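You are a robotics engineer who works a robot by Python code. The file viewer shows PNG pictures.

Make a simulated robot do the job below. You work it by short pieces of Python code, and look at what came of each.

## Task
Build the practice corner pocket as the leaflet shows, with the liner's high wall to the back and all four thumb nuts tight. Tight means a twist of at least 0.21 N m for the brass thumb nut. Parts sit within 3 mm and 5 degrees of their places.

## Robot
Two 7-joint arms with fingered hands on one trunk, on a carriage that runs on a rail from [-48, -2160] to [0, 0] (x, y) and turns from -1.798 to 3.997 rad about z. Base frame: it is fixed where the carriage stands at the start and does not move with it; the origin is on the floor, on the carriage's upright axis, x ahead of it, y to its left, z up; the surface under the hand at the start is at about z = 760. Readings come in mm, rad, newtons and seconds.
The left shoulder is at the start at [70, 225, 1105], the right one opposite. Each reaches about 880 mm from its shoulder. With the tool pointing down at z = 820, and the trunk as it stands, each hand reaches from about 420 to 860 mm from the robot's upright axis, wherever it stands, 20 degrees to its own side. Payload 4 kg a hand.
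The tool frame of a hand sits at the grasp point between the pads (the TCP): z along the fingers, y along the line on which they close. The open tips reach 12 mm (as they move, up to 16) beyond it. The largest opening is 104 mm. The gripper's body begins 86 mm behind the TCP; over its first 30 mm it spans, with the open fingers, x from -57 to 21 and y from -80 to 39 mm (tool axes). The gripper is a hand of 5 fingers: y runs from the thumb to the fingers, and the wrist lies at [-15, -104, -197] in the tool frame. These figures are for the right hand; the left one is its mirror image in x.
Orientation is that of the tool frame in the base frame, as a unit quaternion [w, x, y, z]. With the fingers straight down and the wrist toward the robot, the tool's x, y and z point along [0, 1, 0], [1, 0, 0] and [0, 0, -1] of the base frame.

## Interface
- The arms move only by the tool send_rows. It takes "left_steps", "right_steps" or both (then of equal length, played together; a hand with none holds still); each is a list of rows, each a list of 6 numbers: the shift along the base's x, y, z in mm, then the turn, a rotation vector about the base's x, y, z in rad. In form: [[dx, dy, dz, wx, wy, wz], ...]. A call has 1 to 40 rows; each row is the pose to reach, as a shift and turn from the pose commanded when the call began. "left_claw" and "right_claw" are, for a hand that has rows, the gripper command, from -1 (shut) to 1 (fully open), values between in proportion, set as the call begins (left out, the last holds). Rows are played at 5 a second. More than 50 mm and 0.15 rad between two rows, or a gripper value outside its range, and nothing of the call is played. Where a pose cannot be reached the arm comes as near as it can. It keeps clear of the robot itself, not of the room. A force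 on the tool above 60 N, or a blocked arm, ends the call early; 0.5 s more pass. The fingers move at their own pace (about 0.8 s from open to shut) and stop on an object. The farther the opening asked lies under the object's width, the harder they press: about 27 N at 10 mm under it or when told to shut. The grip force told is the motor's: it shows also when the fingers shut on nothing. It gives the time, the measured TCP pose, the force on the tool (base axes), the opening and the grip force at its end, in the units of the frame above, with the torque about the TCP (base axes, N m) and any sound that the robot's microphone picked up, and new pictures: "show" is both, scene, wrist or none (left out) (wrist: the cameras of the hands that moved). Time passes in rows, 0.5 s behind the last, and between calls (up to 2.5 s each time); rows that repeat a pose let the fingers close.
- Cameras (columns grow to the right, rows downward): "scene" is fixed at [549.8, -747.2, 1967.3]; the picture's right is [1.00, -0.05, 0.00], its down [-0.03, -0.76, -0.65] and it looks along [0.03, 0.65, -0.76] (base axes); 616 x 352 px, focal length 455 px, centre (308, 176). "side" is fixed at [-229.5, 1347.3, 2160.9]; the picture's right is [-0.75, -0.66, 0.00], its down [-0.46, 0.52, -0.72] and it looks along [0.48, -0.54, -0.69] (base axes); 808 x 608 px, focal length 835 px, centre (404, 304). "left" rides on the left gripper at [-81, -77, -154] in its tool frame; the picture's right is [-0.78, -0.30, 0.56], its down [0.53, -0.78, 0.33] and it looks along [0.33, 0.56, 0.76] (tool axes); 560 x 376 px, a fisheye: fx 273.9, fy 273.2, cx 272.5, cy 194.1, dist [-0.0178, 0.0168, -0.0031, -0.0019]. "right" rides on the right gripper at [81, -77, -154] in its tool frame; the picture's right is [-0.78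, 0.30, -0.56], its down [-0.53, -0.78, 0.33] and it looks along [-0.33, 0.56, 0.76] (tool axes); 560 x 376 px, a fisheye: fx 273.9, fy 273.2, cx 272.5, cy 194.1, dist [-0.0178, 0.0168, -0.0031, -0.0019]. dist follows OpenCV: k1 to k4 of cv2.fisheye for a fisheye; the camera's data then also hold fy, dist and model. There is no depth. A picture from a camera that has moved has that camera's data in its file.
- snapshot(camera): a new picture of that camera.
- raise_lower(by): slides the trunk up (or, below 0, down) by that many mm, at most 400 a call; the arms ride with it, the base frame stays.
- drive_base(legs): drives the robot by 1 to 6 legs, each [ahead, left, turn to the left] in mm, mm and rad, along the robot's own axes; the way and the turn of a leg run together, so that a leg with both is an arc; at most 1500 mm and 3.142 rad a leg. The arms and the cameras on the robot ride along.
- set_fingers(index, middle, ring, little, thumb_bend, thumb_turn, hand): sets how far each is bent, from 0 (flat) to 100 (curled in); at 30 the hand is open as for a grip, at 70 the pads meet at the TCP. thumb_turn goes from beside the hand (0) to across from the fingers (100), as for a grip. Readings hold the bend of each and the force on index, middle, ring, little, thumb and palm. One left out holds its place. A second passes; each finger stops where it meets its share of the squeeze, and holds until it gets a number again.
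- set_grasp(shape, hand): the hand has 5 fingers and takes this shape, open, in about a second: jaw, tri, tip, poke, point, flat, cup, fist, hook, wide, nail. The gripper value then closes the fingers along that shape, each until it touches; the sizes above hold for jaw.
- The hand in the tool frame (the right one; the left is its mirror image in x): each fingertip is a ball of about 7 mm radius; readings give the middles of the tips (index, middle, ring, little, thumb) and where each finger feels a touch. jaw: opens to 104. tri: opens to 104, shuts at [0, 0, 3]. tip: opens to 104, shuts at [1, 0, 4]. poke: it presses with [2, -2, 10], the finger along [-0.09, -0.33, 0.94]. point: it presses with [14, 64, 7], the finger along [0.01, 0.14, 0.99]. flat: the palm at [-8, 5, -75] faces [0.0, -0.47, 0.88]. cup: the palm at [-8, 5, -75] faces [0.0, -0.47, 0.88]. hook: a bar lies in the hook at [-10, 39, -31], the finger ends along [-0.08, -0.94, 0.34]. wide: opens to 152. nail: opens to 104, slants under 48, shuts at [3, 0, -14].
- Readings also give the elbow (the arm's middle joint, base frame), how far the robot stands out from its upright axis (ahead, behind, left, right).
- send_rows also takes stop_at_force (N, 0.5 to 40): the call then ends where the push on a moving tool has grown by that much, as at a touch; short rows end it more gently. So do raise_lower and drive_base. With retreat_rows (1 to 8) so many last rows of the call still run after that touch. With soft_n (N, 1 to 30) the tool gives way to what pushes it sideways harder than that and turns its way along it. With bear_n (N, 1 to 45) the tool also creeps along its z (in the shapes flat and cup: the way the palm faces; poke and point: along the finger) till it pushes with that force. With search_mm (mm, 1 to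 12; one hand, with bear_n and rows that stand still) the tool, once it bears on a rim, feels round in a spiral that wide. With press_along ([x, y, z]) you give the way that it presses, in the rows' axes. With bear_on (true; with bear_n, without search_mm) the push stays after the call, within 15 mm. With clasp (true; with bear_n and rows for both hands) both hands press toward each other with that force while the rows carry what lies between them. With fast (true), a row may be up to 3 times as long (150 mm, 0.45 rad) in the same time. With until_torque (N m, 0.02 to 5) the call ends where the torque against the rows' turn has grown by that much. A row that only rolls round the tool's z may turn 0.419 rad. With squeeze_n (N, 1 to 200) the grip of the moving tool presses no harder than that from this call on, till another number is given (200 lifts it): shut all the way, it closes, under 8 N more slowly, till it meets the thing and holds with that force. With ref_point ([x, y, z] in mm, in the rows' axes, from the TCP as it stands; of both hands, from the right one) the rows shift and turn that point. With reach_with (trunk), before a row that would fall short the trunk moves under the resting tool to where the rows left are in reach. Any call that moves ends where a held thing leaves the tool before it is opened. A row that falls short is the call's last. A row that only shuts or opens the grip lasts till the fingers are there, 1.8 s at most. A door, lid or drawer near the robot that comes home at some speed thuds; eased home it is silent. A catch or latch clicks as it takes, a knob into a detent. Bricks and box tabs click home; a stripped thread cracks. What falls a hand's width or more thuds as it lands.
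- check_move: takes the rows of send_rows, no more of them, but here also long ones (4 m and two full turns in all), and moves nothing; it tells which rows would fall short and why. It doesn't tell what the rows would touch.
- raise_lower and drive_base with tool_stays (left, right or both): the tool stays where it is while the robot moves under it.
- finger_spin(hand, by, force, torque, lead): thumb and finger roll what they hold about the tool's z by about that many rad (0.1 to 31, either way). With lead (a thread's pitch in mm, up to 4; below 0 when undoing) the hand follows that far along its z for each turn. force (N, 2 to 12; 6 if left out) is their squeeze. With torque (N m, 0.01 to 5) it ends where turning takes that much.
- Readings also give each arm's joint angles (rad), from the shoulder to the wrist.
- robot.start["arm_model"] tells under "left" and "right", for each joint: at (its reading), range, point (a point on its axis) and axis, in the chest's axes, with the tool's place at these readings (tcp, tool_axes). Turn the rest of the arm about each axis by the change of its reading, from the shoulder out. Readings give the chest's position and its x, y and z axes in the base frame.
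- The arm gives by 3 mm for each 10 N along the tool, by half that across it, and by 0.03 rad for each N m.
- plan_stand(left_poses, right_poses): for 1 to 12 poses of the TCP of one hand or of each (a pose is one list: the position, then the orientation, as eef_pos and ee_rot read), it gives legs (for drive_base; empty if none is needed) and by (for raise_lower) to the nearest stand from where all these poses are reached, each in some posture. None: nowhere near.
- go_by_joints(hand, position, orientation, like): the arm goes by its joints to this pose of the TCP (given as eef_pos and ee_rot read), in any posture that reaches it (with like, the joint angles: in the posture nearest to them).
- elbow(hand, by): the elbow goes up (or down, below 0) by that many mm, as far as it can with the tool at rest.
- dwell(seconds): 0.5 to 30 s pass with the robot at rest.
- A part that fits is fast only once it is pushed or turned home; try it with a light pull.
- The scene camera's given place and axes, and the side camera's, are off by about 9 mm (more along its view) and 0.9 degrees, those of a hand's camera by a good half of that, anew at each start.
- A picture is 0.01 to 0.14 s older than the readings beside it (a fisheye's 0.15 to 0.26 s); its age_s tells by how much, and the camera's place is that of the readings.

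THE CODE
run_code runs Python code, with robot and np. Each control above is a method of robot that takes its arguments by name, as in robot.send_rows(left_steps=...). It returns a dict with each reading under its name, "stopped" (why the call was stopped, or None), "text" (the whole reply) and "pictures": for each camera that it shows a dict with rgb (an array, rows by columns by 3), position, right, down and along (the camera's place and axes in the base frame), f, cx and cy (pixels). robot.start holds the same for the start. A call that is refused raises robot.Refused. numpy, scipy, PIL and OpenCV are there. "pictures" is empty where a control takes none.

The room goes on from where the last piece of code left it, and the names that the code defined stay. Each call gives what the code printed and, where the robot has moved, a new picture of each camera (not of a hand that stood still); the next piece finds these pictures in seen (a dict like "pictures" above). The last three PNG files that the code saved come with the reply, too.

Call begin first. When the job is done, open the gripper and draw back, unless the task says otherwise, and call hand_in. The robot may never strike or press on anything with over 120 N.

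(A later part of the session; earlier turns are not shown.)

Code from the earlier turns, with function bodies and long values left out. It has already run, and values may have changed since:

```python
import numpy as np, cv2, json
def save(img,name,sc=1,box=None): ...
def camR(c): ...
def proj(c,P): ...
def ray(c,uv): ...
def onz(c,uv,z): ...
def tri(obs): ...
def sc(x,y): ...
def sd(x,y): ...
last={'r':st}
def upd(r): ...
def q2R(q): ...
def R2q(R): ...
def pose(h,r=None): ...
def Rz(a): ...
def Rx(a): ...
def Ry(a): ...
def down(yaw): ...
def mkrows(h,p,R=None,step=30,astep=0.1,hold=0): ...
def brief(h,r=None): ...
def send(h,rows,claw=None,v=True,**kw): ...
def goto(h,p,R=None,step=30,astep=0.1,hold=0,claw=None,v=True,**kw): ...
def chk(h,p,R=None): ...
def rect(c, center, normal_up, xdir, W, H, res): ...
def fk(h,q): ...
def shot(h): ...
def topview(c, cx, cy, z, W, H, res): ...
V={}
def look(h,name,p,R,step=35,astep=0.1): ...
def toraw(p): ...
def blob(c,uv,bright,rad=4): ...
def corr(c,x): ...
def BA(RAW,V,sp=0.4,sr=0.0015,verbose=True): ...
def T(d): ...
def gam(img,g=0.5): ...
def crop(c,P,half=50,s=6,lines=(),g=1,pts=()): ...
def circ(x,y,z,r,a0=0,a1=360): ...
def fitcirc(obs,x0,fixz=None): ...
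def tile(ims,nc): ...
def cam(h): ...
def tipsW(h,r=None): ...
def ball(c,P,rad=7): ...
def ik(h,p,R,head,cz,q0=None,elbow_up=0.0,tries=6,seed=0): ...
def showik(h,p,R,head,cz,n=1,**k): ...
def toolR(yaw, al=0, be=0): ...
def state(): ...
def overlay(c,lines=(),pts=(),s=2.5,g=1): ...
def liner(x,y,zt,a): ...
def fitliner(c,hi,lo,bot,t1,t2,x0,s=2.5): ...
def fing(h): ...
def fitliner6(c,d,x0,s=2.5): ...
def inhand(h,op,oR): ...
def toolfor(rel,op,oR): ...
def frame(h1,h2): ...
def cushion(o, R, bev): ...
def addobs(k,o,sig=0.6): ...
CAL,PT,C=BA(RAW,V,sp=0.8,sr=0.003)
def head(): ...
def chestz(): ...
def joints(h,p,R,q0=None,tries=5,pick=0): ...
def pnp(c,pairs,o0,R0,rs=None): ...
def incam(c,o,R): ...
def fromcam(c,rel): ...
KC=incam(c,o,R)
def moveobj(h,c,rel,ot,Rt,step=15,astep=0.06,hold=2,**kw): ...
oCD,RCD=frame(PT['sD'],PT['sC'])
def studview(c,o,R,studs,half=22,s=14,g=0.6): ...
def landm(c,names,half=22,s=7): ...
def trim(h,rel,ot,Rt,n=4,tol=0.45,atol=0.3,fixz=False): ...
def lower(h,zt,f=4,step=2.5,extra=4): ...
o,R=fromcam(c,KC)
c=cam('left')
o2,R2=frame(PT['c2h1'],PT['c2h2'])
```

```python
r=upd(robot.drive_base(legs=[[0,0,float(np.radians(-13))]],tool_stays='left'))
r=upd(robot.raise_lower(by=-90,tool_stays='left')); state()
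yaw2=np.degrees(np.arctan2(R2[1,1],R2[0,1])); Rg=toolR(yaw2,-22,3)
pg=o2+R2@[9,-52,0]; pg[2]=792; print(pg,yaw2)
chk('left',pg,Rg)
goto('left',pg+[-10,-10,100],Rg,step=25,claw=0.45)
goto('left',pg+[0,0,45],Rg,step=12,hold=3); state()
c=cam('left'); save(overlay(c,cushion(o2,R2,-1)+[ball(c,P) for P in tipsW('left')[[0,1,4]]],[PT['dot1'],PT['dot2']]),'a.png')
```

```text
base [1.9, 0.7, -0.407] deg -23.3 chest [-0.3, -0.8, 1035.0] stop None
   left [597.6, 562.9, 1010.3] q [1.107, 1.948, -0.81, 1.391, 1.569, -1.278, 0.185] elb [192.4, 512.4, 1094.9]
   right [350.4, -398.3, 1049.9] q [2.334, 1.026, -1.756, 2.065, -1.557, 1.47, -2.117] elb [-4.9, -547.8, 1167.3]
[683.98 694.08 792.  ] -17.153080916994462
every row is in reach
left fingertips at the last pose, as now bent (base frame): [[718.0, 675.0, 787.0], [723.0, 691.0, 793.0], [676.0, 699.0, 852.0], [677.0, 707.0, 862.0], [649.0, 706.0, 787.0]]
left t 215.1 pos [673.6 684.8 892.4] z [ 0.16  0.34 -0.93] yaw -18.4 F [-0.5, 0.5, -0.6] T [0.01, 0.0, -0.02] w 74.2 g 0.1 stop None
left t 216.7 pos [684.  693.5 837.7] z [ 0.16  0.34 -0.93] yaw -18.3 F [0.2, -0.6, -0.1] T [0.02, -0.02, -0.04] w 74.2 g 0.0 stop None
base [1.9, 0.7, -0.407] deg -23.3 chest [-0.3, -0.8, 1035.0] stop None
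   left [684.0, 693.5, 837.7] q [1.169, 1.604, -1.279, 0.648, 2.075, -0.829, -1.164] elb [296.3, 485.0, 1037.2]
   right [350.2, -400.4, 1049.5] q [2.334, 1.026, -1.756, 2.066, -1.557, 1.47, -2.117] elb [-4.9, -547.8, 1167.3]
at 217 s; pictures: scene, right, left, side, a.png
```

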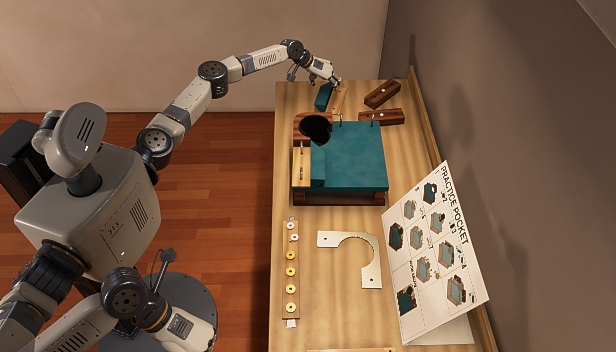

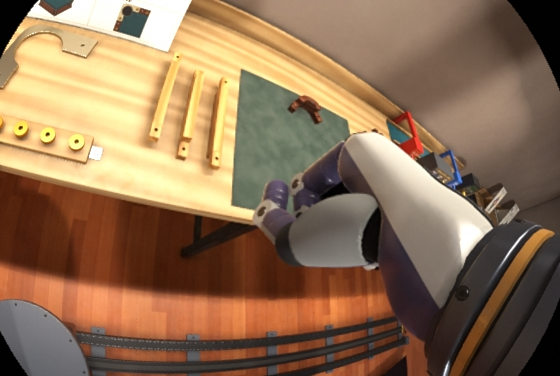

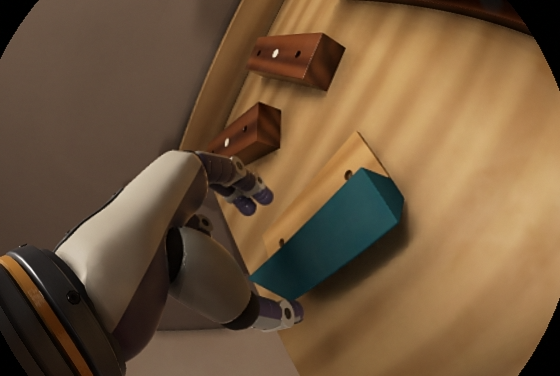

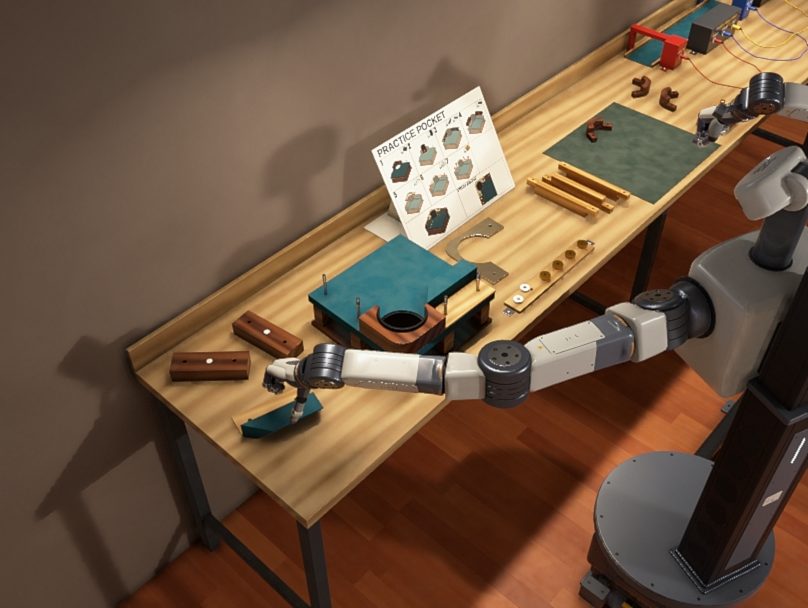

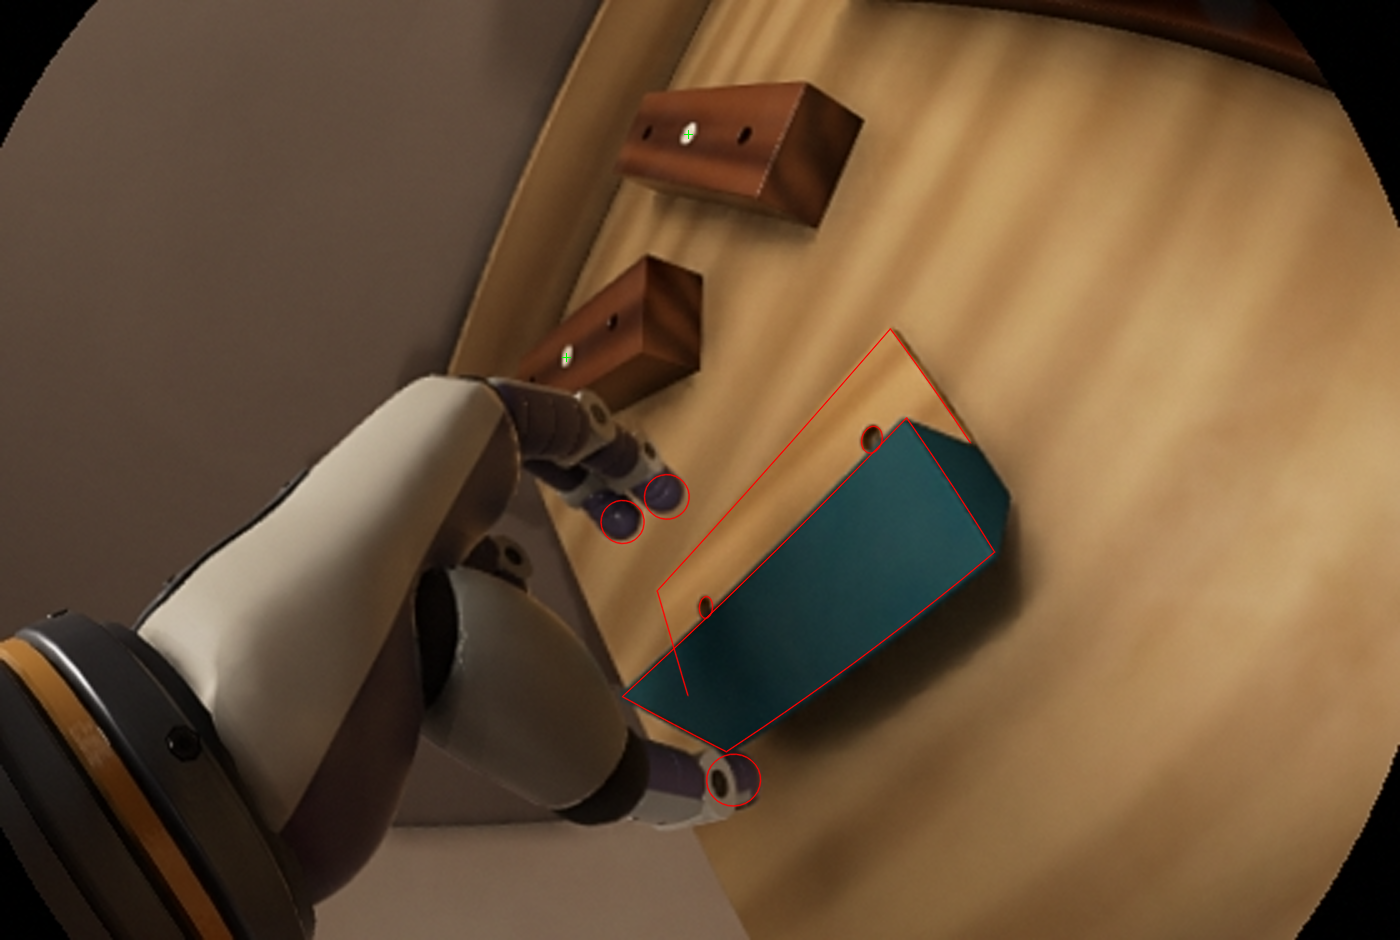

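```python
r=goto('left',pg,Rg,step=7,stop_at_force=4)
assert r['stopped'] is None and np.linalg.norm(pose('left')[0]-pg)<3
send('left',[[0]*6]*6,claw=-1,squeeze_n=20); fing('left')
send('left',[[0,0,z,0,0,0] for z in (3,6,10,15,20,25,25,25)]); fing('left'); print(last['r'].get('left_mean force'))
assert last['r']['left_grip_width']>25 and last['r']['left_mean force'][2]<-1.2
r=goto('left',[590,635,817],Rz(42)@Rg,step=12,astep=0.06); state()
c=cam('left'); save(overlay(c),'a.png')
```

```text
left t 219.0 pos [684.5 694.3 789.8] z [ 0.16  0.34 -0.93] yaw -18.4 F [-0.6, 1.1, 0.4] T [-0.02, 0.01, -0.01] w 74.2 g 0.0 stop None
left t 221.7 pos [684.1 691.4 792. ] z [ 0.17  0.34 -0.93] yaw -18.5 F [0.4, 0.2, 0.2] T [-0.09, -0.19, -0.08] w 37.0 g 20.2 stop None
  bend [56.0, 56.0, 100.0, 100.0, 55.0, 100.0] ff [10.6, 10.7, 0.0, 0.0, 18.7, 0.0] w 37.0 g 20.2
  tips [[-8.0, 26.2, 4.2], [9.3, 26.2, 3.9], [25.2, -6.8, -64.4], [36.1, -7.5, -70.3], [-0.1, -26.8, 2.2]]
   left_touch [[-7.5, 21.2, 4.0], [8.9, 20.8, 3.2], None, None, [0.5, -24.6, -6.7]]
left t 223.4 pos [685.1 692.7 815.6] z [ 0.16  0.34 -0.92] yaw -18.2 F [-0.2, 0.1, -2.7] T [0.02, 0.0, 0.02] w 36.7 g 20.4 stop None
  bend [56.0, 56.0, 100.0, 100.0, 54.0, 100.0] ff [10.8, 10.1, 0.0, 0.0, 16.0, 0.0] w 36.7 g 20.4
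  tips [[-8.9, 25.1, 4.0], [9.3, 26.2, 3.9], [26.1, -4.1, -66.9], [37.2, -6.3, -69.7], [0.1, -24.9, 2.0]]
   left_touch [[-7.9, 20.7, 2.8], [8.6, 20.8, 3.2], None, None, [0.4, -23.8, -6.7]]
[0.24, -0.26, -1.63]
left t 226.7 pos [589.3 636.5 816.8] z [-0.11  0.36 -0.93] yaw 23.7 F [0.0, -0.1, -1.7] T [-0.05, -0.01, 0.02] w 36.5 g 20.6 stop None
base [1.9, 0.7, -0.407] deg -23.3 chest [-0.4, 0.7, 1033.0] stop None
   left [589.3, 636.5, 816.8] q [0.77, 1.963, -1.236, 1.522, 1.072, -0.759, 0.742] elb [214.7, 503.1, 1118.4]
   right [350.5, -399.9, 1049.6] q [2.335, 1.025, -1.754, 2.061, -1.553, 1.473, -2.119] elb [-7.7, -545.2, 1160.9]
at 227 s; pictures: scene, left, side, a.png
```

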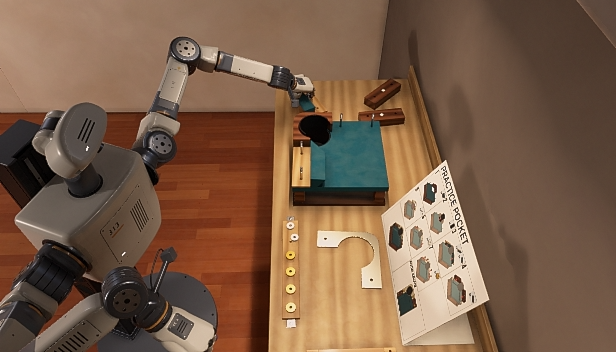

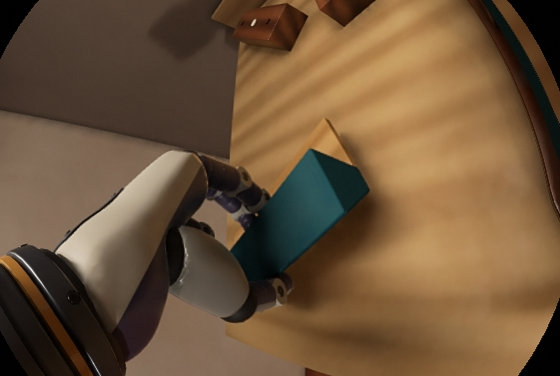

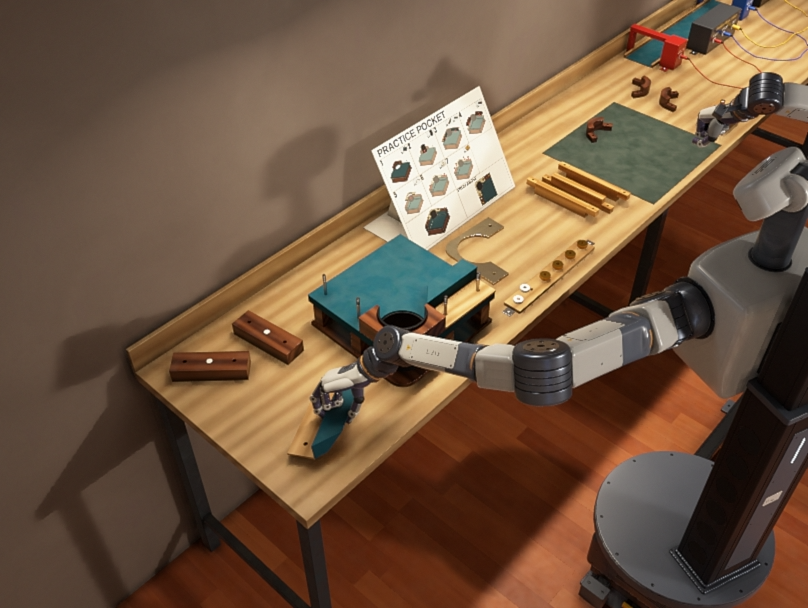

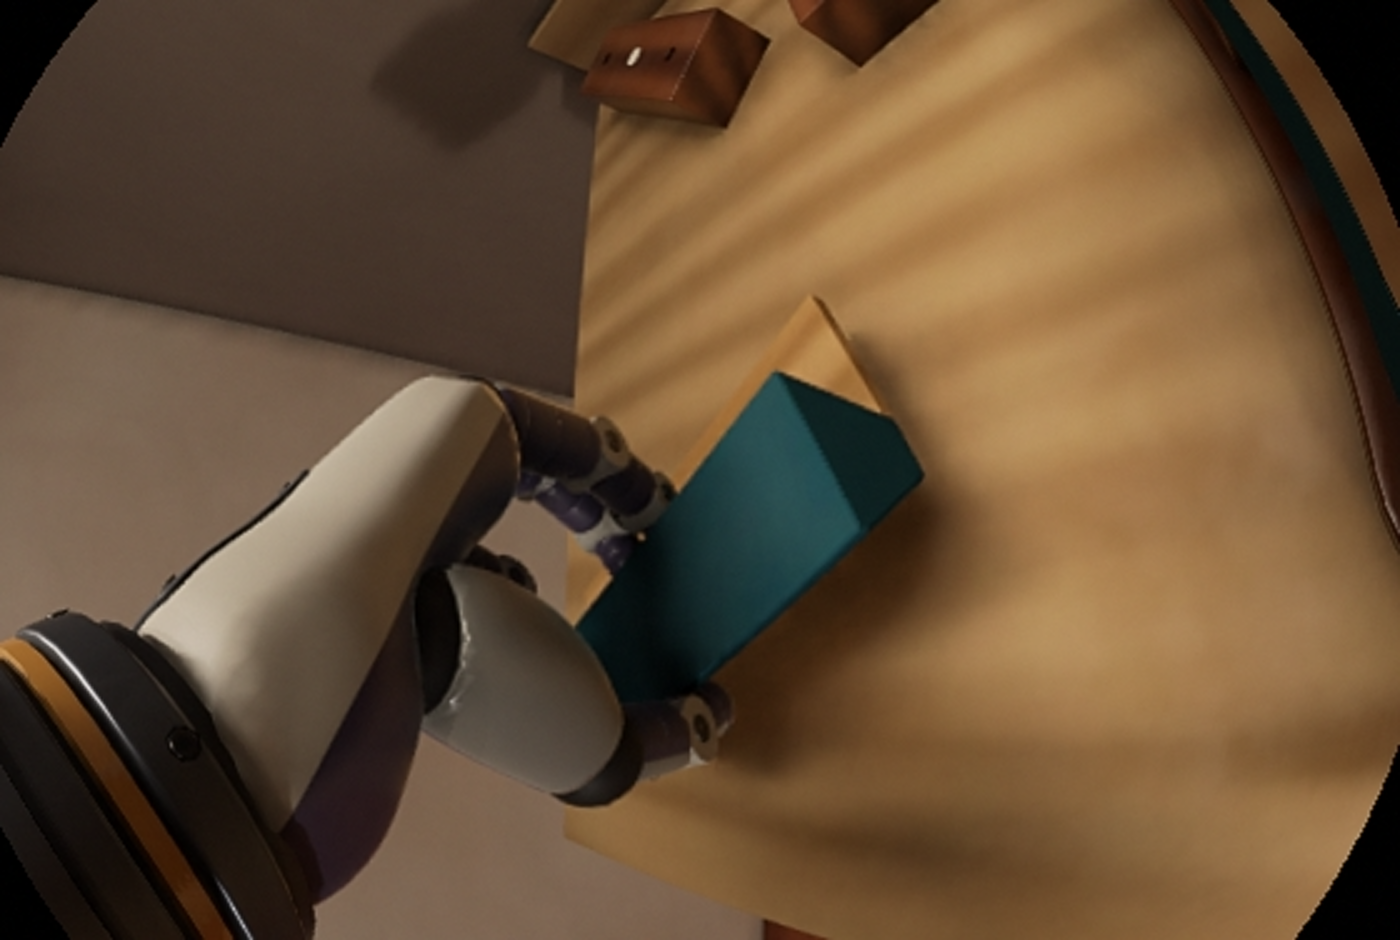

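```python
r=lower('left',792,4,step=2.5,extra=2); fing('left')
assert pose('left')[0][2]<803
send('left',[[0]*6]*3,squeeze_n=4)
send('left',[[0]*6]*4,claw=0.45,squeeze_n=20)
goto('left',[590,635,850],Rz(42)@Rg,step=12)
goto('left',[580,640,880],down(25),step=12,hold=3); state()
c=cam('left'); save(overlay(c,[],[PT['dot1'],PT['dot2']]),'a.png')
```

```text
left t 229.6 pos [590.1 635.2 793.3] z [-0.1   0.36 -0.93] yaw 23.7 F [-0.2, -0.7, 0.4] T [0.09, -0.13, -0.01] w 36.5 g 19.9 stop stopped in row 11 (left hand): the force on the tool changed by as much as was asked; the commanded pose now lies on the row's line, as far along as the tool got
  bend [57.0, 57.0, 100.0, 100.0, 55.0, 100.0] ff [10.2, 10.1, 0.0, 0.1, 17.2, 0.0] w 36.5 g 19.9
  tips [[-9.3, 23.8, 4.1], [9.7, 23.3, 3.9], [26.1, -4.1, -66.9], [37.2, -6.3, -69.7], [-1.5, -25.9, 1.8]]
   left_touch [[-8.4, 19.6, 3.4], [10.6, 19.7, 3.2], None, None, [0.3, -26.2, -7.4]]
left t 230.6 pos [589.9 635.6 792.9] z [-0.1   0.36 -0.93] yaw 23.7 F [-0.2, 1.0, -1.2] T [0.04, -0.06, 0.06] w 37.1 g 4.0 stop None
left t 232.4 pos [589.9 635.5 792.8] z [-0.1   0.36 -0.93] yaw 23.6 F [-0.3, -0.3, -0.5] T [0.01, 0.0, 0.0] w 74.0 g 0.1 stop None
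left t 233.8 pos [590.8 635.3 851.2] z [-0.11  0.36 -0.93] yaw 23.7 F [-0.3, -0.3, -0.5] T [0.01, 0.01, -0.01] w 74.0 g 0.1 stop None
left t 235.3 pos [579.6 638.7 879.3] z [-0.01 -0.01 -1.  ] yaw 25.0 F [-0.9, 0.1, -0.7] T [-0.01, -0.01, 0.01] w 74.0 g 0.0 stop None
base [1.9, 0.7, -0.407] deg -23.3 chest [-0.7, 0.3, 1033.0] stop None
   left [579.6, 638.7, 879.3] q [0.972, 2.035, -1.227, 1.339, 1.731, -0.812, 0.237] elb [178.7, 511.1, 1113.7]
   right [350.2, -400.5, 1049.5] q [2.335, 1.025, -1.754, 2.061, -1.553, 1.473, -2.119] elb [-7.7, -545.2, 1160.9]
at 235 s; pictures: scene, left, side, a.png
```

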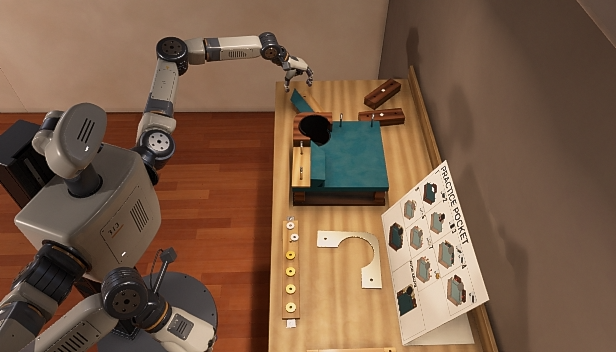

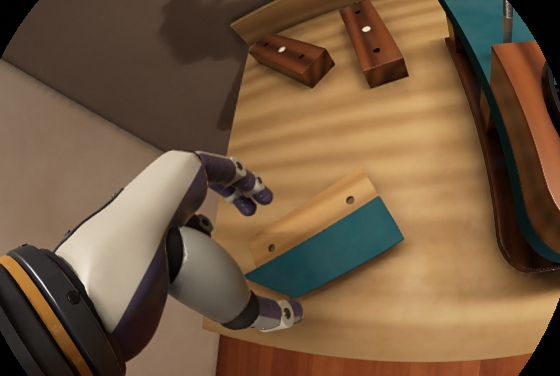

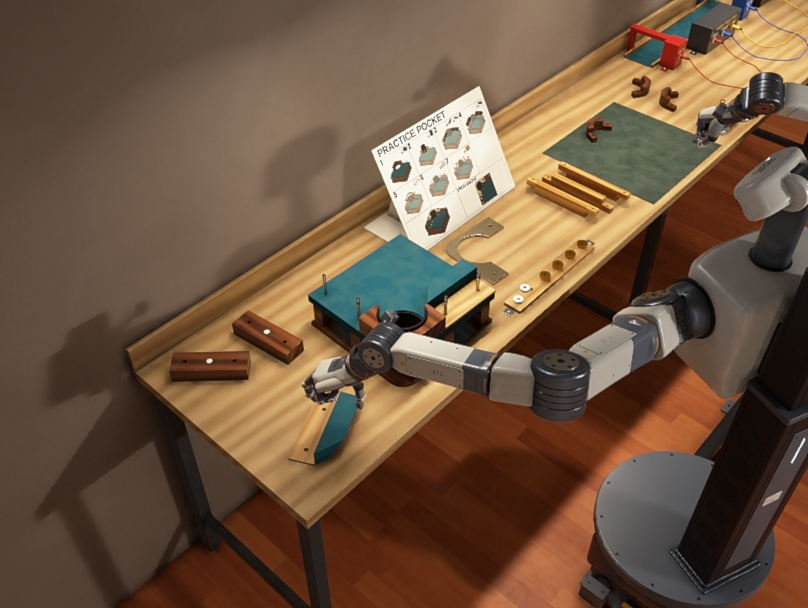

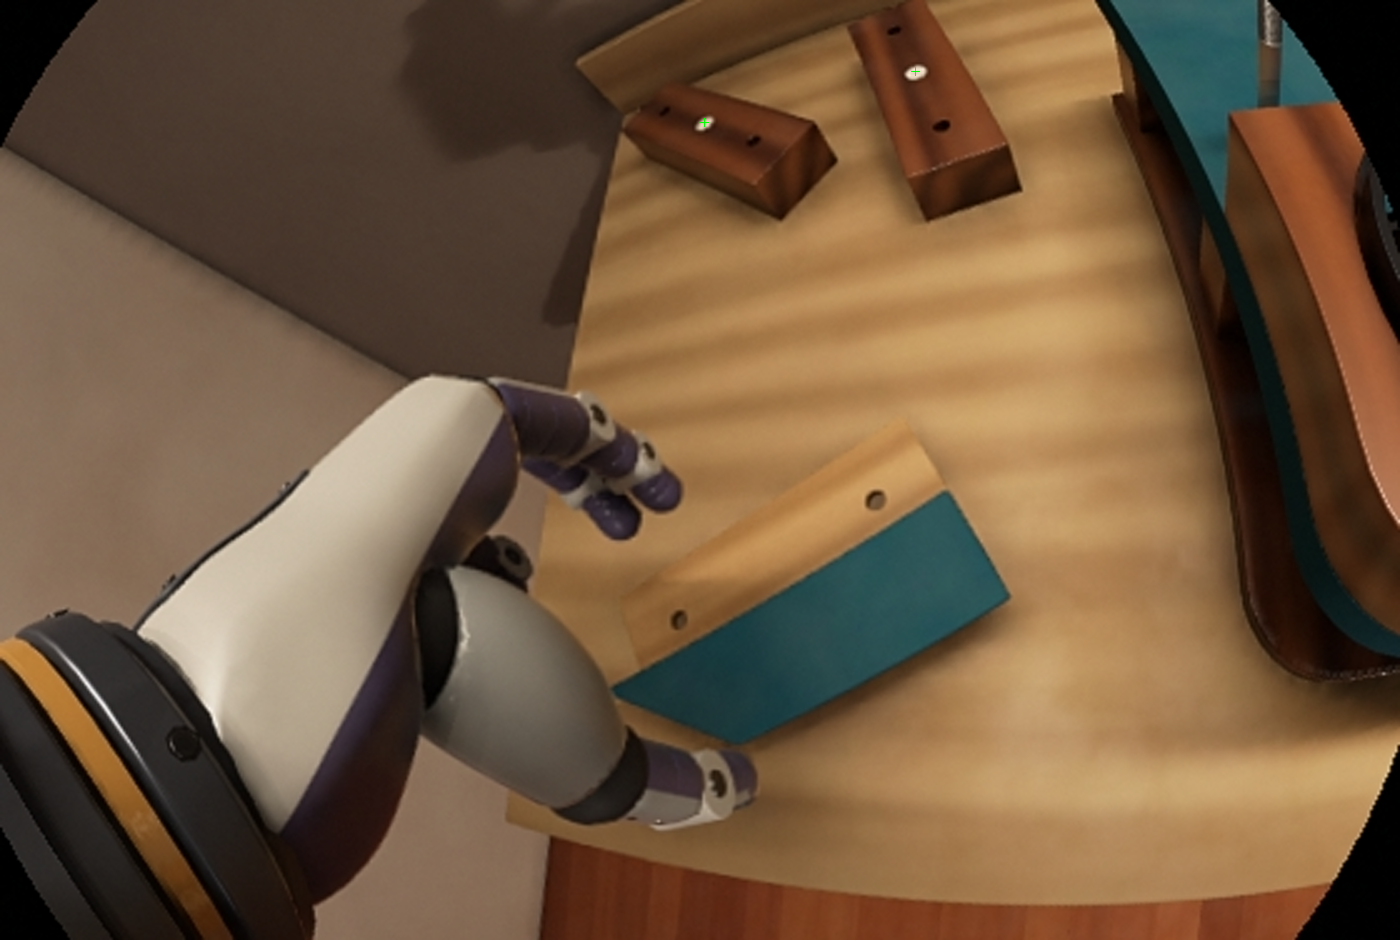

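```python
ha=onz(c,blob(c,toraw((679,620)),False,5),766); hb=onz(c,blob(c,toraw((875,499)),False,6),766)
o2,R2=frame(ha,hb); print(o2,np.linalg.norm(ha-hb))
yaw2=np.degrees(np.arctan2(R2[1,1],R2[0,1])); Rg=toolR(yaw2,0,-2); pg=o2+R2@[7,-51.5,0]; pg[2]=794.5; print(pg,yaw2)
goto('left',pg+[0,0,40],Rg,step=15)
r=goto('left',pg,Rg,step=7,stop_at_force=4)
assert r['stopped'] is None and np.linalg.norm(pose('left')[0]-pg)<3
send('left',[[0]*6]*6,claw=-1,squeeze_n=15); fing('left')
V['g0']=cam('left')
send('left',[[0,0,z,0,0,0] for z in (3,6,10,15,20,30,40,50,60,60,60,60)]); fing('left'); print(last['r'].get('left_mean force'))
V['g1']=cam('left')
save(overlay(V['g0'],cushion(o2,R2,-1)),'a.png'); save(overlay(V['g1'],cushion(o2+[0,0,60],R2,-1)),'b.png')
```

```text
[631.29 665.52 766.  ] 110.25878370272054
[587.87 636.96 794.5 ] 25.590801916265413
left t 236.6 pos [587.8 636.8 834.4] z [-0.03 -0.01 -1.  ] yaw 25.7 F [0.3, 0.0, -0.4] T [-0.02, 0.02, 0.02] w 74.0 g 0.1 stop None
left t 238.6 pos [588.6 637.8 795.1] z [-0.04 -0.02 -1.  ] yaw 25.6 F [-0.1, 0.1, -1.3] T [0.01, 0.0, 0.01] w 74.0 g 0.0 stop None
left t 241.2 pos [588.5 637.9 794.9] z [-0.04 -0.02 -1.  ] yaw 25.7 F [0.8, -0.2, -0.6] T [0.03, -0.06, -0.03] w 40.7 g 15.0 stop None
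  bend [56.0, 56.0, 100.0, 100.0, 55.0, 100.0] ff [6.9, 7.0, 0.0, 0.0, 13.4, 0.0] w 40.7 g 15.0
  tips [[-8.6, 24.9, 3.9], [8.9, 24.7, 4.3], [25.3, -5.8, -63.7], [35.6, -6.7, -68.3], [0.2, -30.8, 2.9]]
   left_touch [[-9.2, 20.8, 3.9], [9.5, 20.7, 3.2], None, None, [0.0, -26.2, 1.0]]
left t 243.6 pos [586.6 638.1 855.4] z [-0.04 -0.02 -1.  ] yaw 25.6 F [-0.4, -0.3, -2.7] T [-0.01, 0.01, -0.04] w 40.1 g 14.6 stop None
  bend [56.0, 56.0, 100.0, 100.0, 55.0, 100.0] ff [6.6, 6.9, 0.0, 0.1, 12.4, 0.0] w 40.1 g 14.6
  tips [[-8.6, 24.9, 3.9], [8.5, 26.9, 3.3], [24.7, -4.6, -65.4], [36.9, -6.1, -70.2], [0.2, -30.8, 2.9]]
   left_touch [[-9.3, 21.6, 5.0], [9.1, 21.5, 4.0], None, None, [0.2, -25.7, 0.2]]
[0.12, -0.12, -2.16]
at 244 s; pictures: scene, left, side, a.png, b.png
```

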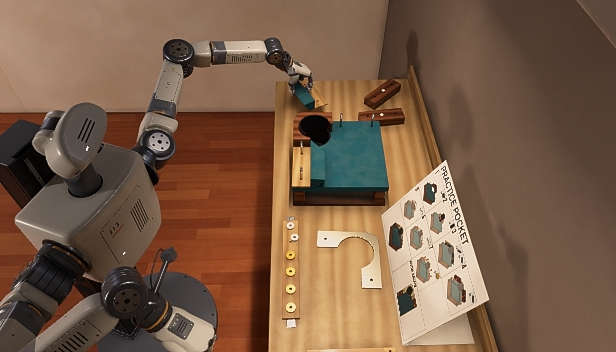

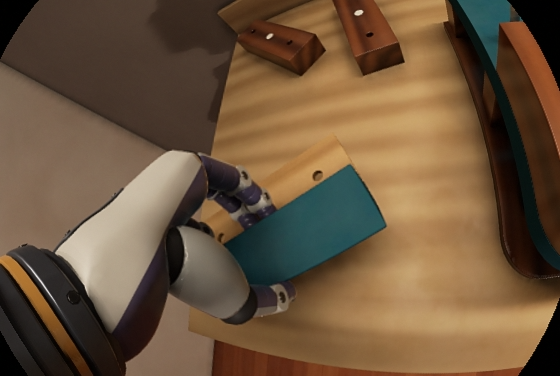

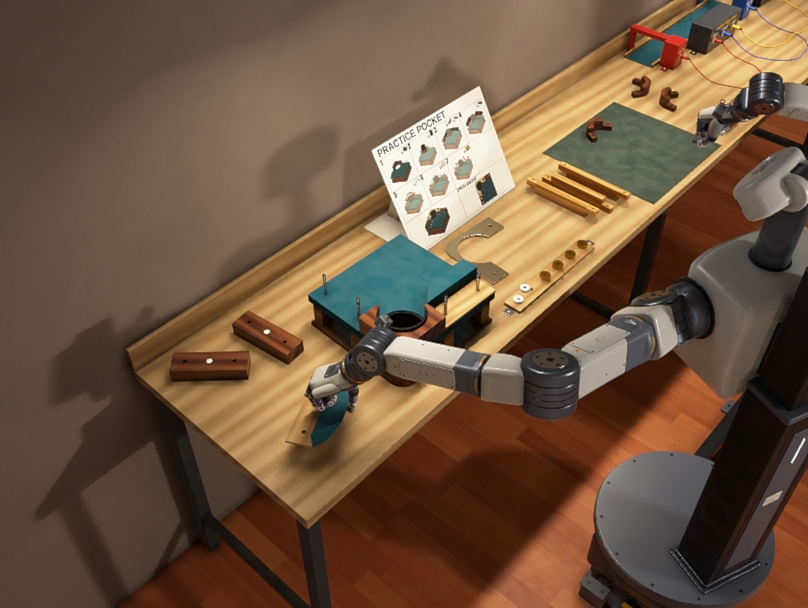

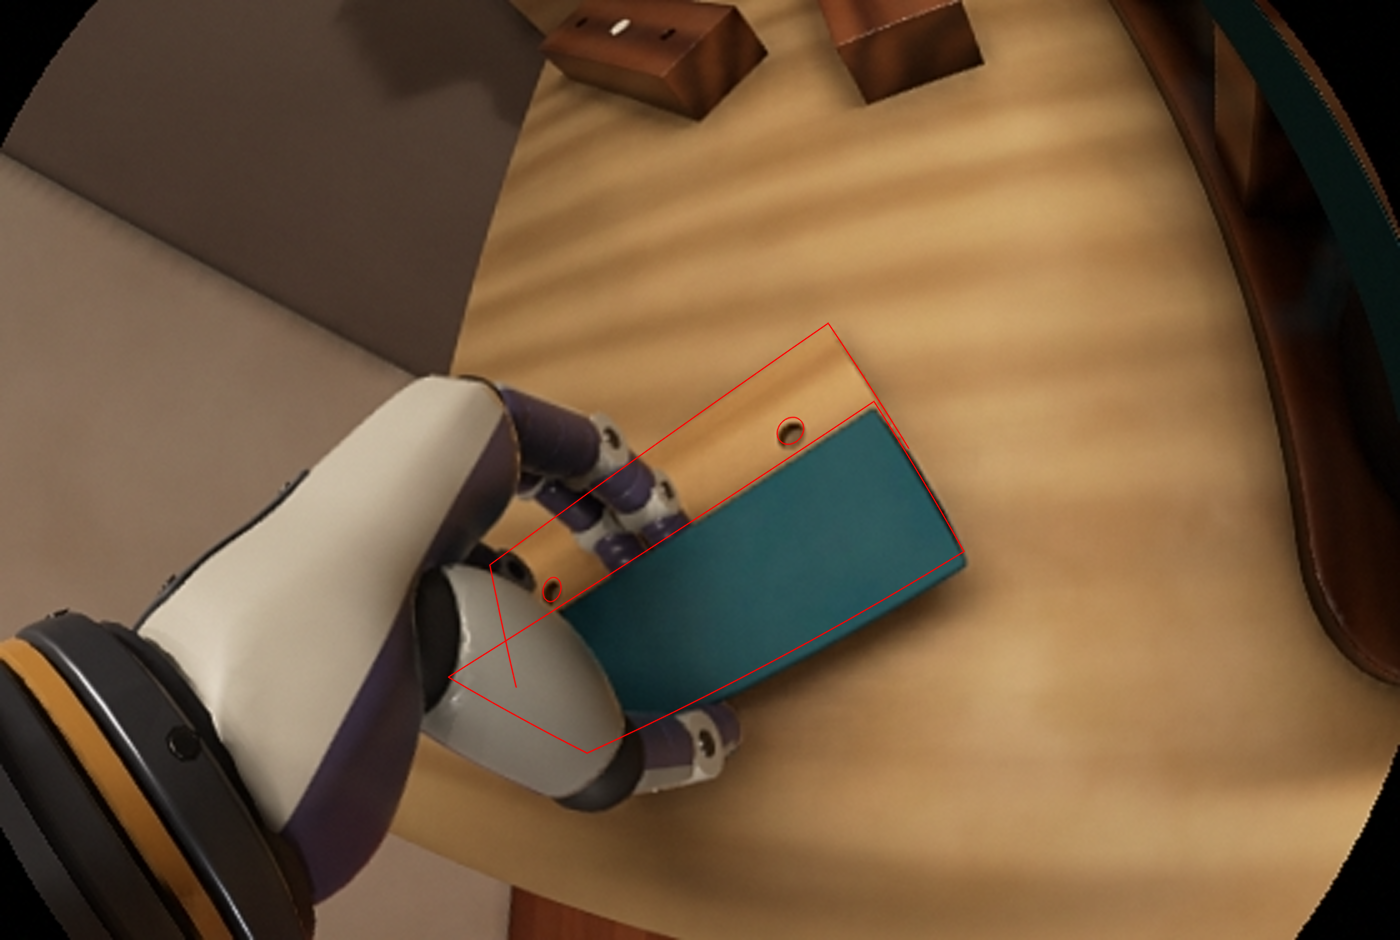

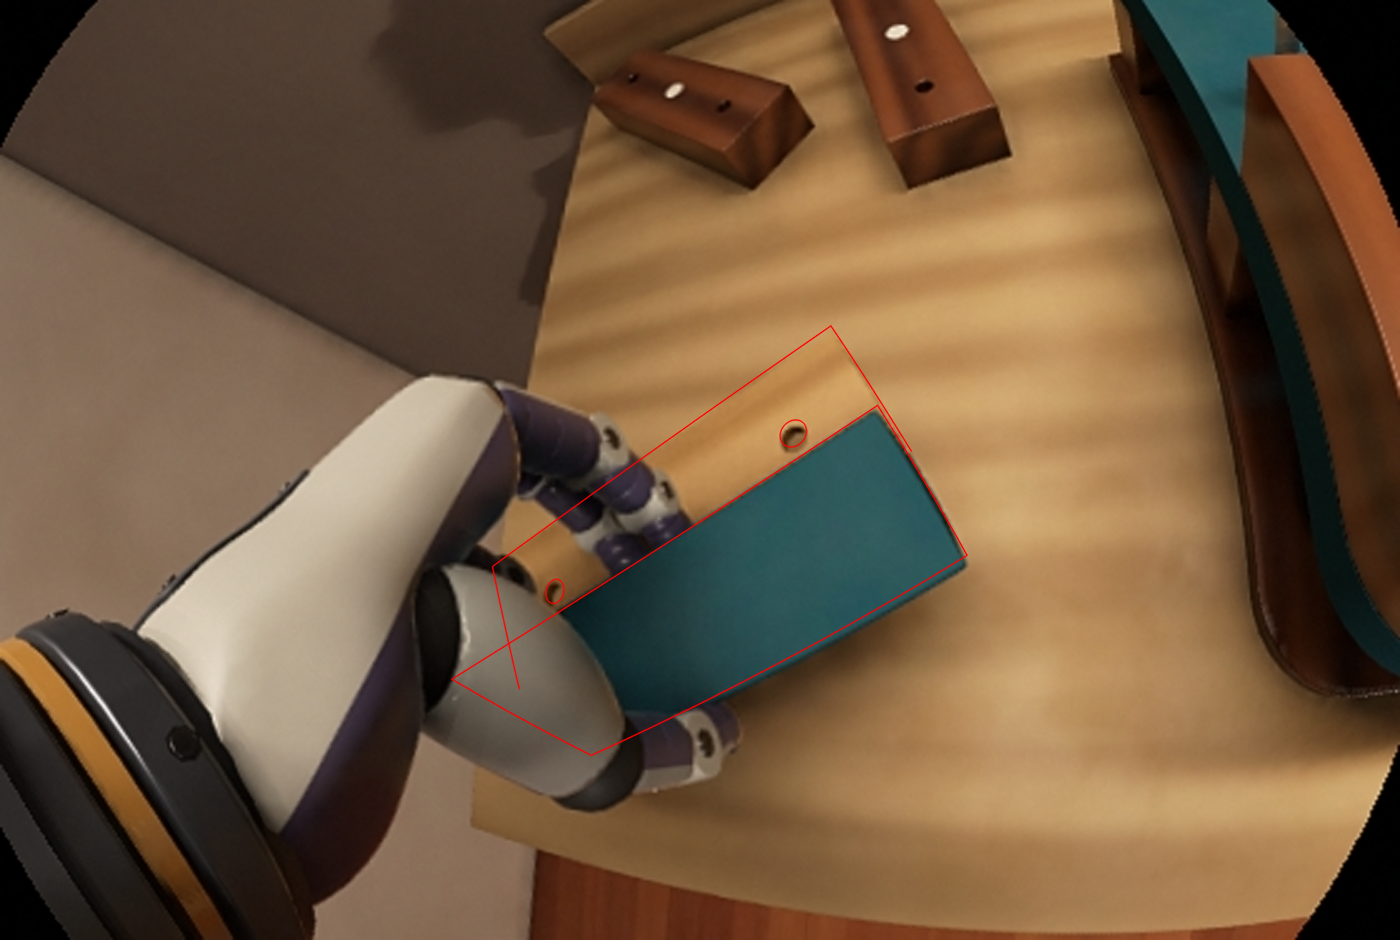

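```python
c0=V['g0']; c=V['g1']
h0=[blob(c0,toraw((551,592)),False,5),blob(c0,toraw((791,436)),False,7)]; h1=[blob(c,toraw((553,595)),False,5),blob(c,toraw((794,439)),False,7)]
print(np.array(h0)*2.5+.75,np.array(h1)*2.5+.75)
h0=[toraw((551,592)),toraw((791,436))]; h1=[toraw((553,595)),toraw((794,439))]
oa,Ra=pnp(c0,[((-55,0,0),h0[0],0.4),((55,0,0),h0[1],0.4),((84.5,-29,34),toraw((872,407)),0.7),((84.5,-75,30),toraw((967,565)),0.8)],o2,R2,rs=0.008)
m3=Ra.T@(onz(c0,toraw((872,407)),oa[2]+34)-oa); m4=Ra.T@(onz(c0,toraw((967,565)),oa[2]+30)-oa); print(m3,m4)
o,R=pnp(c,[((-55,0,0),h1[0],0.4),((55,0,0),h1[1],0.4),(m3,toraw((875,411)),0.4),(m4,toraw((967,566)),0.4)],oa+[-1,0,60],Ra,rs=0.02)
KC=incam(c,o,R)
r=upd(robot.raise_lower(by=125)); state()
r=goto('left',[720,430,990],Rz(35)@Rg,step=20,astep=0.07); state()
r=upd(robot.drive_base(legs=[[0,0,float(np.radians(-17))]],tool_stays='left')); state()
oAB,RAB=frame(PT['sB'],PT['sA']); ZS=919.5
c=cam('left')
chk('left',[780,374,950],Rz(61.5)@Rg); chk('left',[780,374,892],Rz(61.5)@Rg)
```

```text
[[549.99 592.03]
 [789.14 432.47]] [[550.69 592.81]
 [791.4  435.56]]
pnp d [-1.97 -0.7   0.78] [-0.07  0.   -0.34] res [-0.2  0.8  0.1 -0.9  1.2  1.  -1.2 -0.7]
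[ 84.27 -28.19  33.89] [ 84.85 -75.56  29.86]
pnp d [ 1.3   0.97 -1.31] [0.24 0.94 0.11] res [ 0.3 -0.4 -0.4  0.3 -0.5 -0.1  0.6  0.1]
base [1.9, 0.7, -0.407] deg -23.3 chest [1.0, -0.3, 1157.5] stop None
   left [588.1, 636.8, 978.6] q [0.96, 1.981, -1.25, 1.299, 1.719, -0.812, 0.251] elb [193.4, 509.9, 1231.3]
   right [351.2, -399.1, 1174.3] q [2.337, 1.025, -1.758, 2.061, -1.553, 1.471, -2.119] elb [-6.3, -549.5, 1289.3]
left t 248.9 pos [719.4 431.1 993. ] z [-0.02 -0.02 -1.  ] yaw 60.5 F [-0.2, 0.6, -2.5] T [-0.03, 0.05, 0.03] w 39.4 g 14.8 stop None
base [1.9, 0.7, -0.407] deg -23.3 chest [0.6, -0.5, 1157.5] stop None
   left [719.4, 431.1, 993.0] q [0.927, 1.321, -0.634, 1.382, 0.742, -1.709, 1.292] elb [364.0, 444.0, 1112.7]
   right [351.7, -399.1, 1173.6] q [2.337, 1.023, -1.756, 2.061, -1.553, 1.473, -2.119] elb [-3.5, -548.7, 1288.1]
base [-2.0, 3.4, -0.699] deg -40.0 chest [0.9, -0.3, 1157.7] stop None
   left [717.8, 433.9, 992.7] q [0.763, 1.976, -1.035, 1.489, 1.255, -1.271, 1.485] elb [346.7, 418.9, 1251.5]
   right [221.7, -482.8, 1174.2] q [2.337, 1.025, -1.756, 2.061, -1.553, 1.471, -2.119] elb [-159.6, -523.3, 1290.4]
every row is in reach
left fingertips at the last pose, as now bent (base frame): [[789.0, 400.0, 945.0], [772.0, 401.0, 945.0], [754.0, 374.0, 1016.0], [742.0, 373.0, 1020.0], [779.0, 345.0, 948.0]]
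every row is in reach
left fingertips at the last pose, as now bent (base frame): [[789.0, 400.0, 887.0], [772.0, 401.0, 887.0], [754.0, 374.0, 958.0], [742.0, 373.0, 962.0], [779.0, 345.0, 890.0]]
at 252 s; pictures: scene, right, left, side
```

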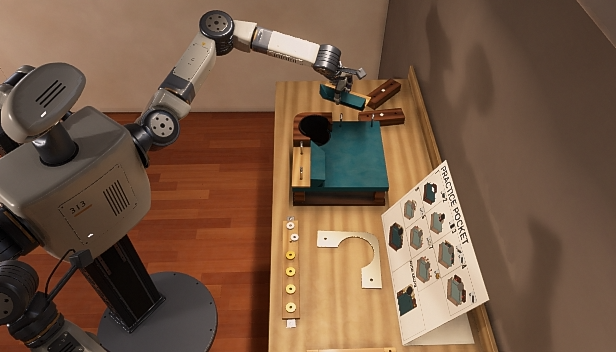

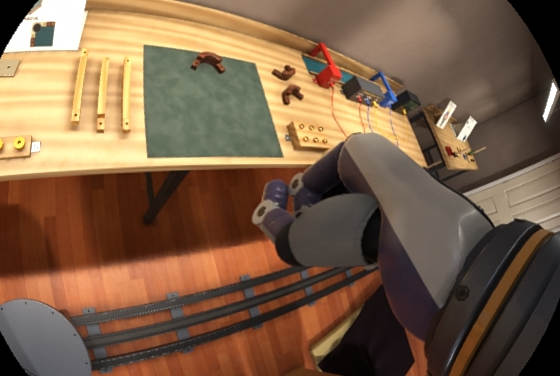

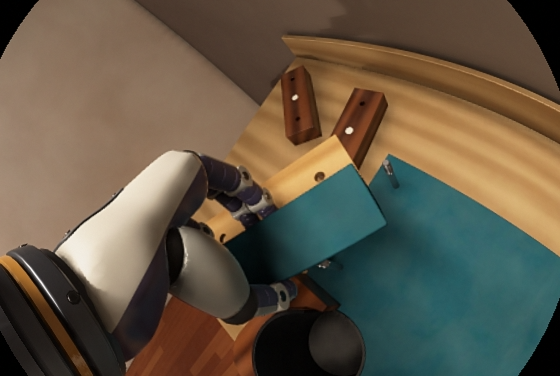

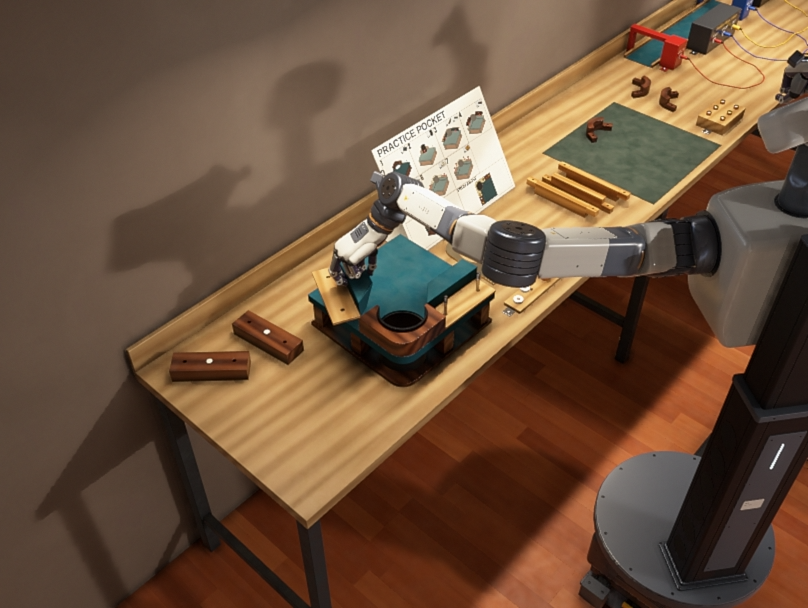

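```python
moveobj('left',c,KC,np.r_[oAB[:2]+RAB[:2,:2]@[0,-60],950],RAB)
c=cam('left')
moveobj('left',c,KC,np.r_[oAB[:2]+RAB[:2,:2]@[0,-60],ZS+12],RAB,step=8,hold=3)
c=cam('left'); o,R=fromcam(c,KC); state(); fing('left')
save(overlay(c,cushion(o,R,-1),[PT[n] for n in PT if n[0] in 'sdbwpr']),'a.png')
save(c,'b.png',7,(190,110,410,270))
```

```text
left t 254.4 pos [775.1 316.8 980.5] z [ 0.01 -0.04 -1.  ] yaw 87.2 F [-0.5, -0.2, -2.3] T [-0.02, -0.02, 0.0] w 38.3 g 15.1 stop None
left t 255.6 pos [778.2 316.4 960.8] z [ 0.01 -0.03 -1.  ] yaw 87.7 F [-0.4, -0.6, -1.8] T [-0.03, 0.04, 0.0] w 38.3 g 14.8 stop None
base [-2.0, 3.4, -0.699] deg -40.0 chest [1.0, -0.5, 1157.7] stop None
   left [778.2, 316.4, 960.8] q [0.808, 1.37, -0.59, 1.206, 0.747, -1.929, 1.815] elb [465.5, 338.3, 1114.4]
   right [221.8, -483.0, 1174.0] q [2.337, 1.025, -1.756, 2.061, -1.553, 1.471, -2.119] elb [-159.6, -523.3, 1290.4]
  bend [55.0, 55.0, 100.0, 100.0, 55.0, 100.0] ff [7.3, 6.6, 0.1, 0.0, 12.8, 0.0] w 38.3 g 14.8
  tips [[-9.3, 25.3, 4.1], [8.2, 26.2, 3.8], [25.1, -4.2, -66.6], [36.9, -6.1, -70.2], [-1.3, -30.4, 2.9]]
   left_touch [[-8.6, 20.9, 3.7], [7.7, 21.3, 4.4], None, None, [-1.0, -24.9, 0.0]]
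at 256 s; pictures: scene, left, side, a.png, b.png
```

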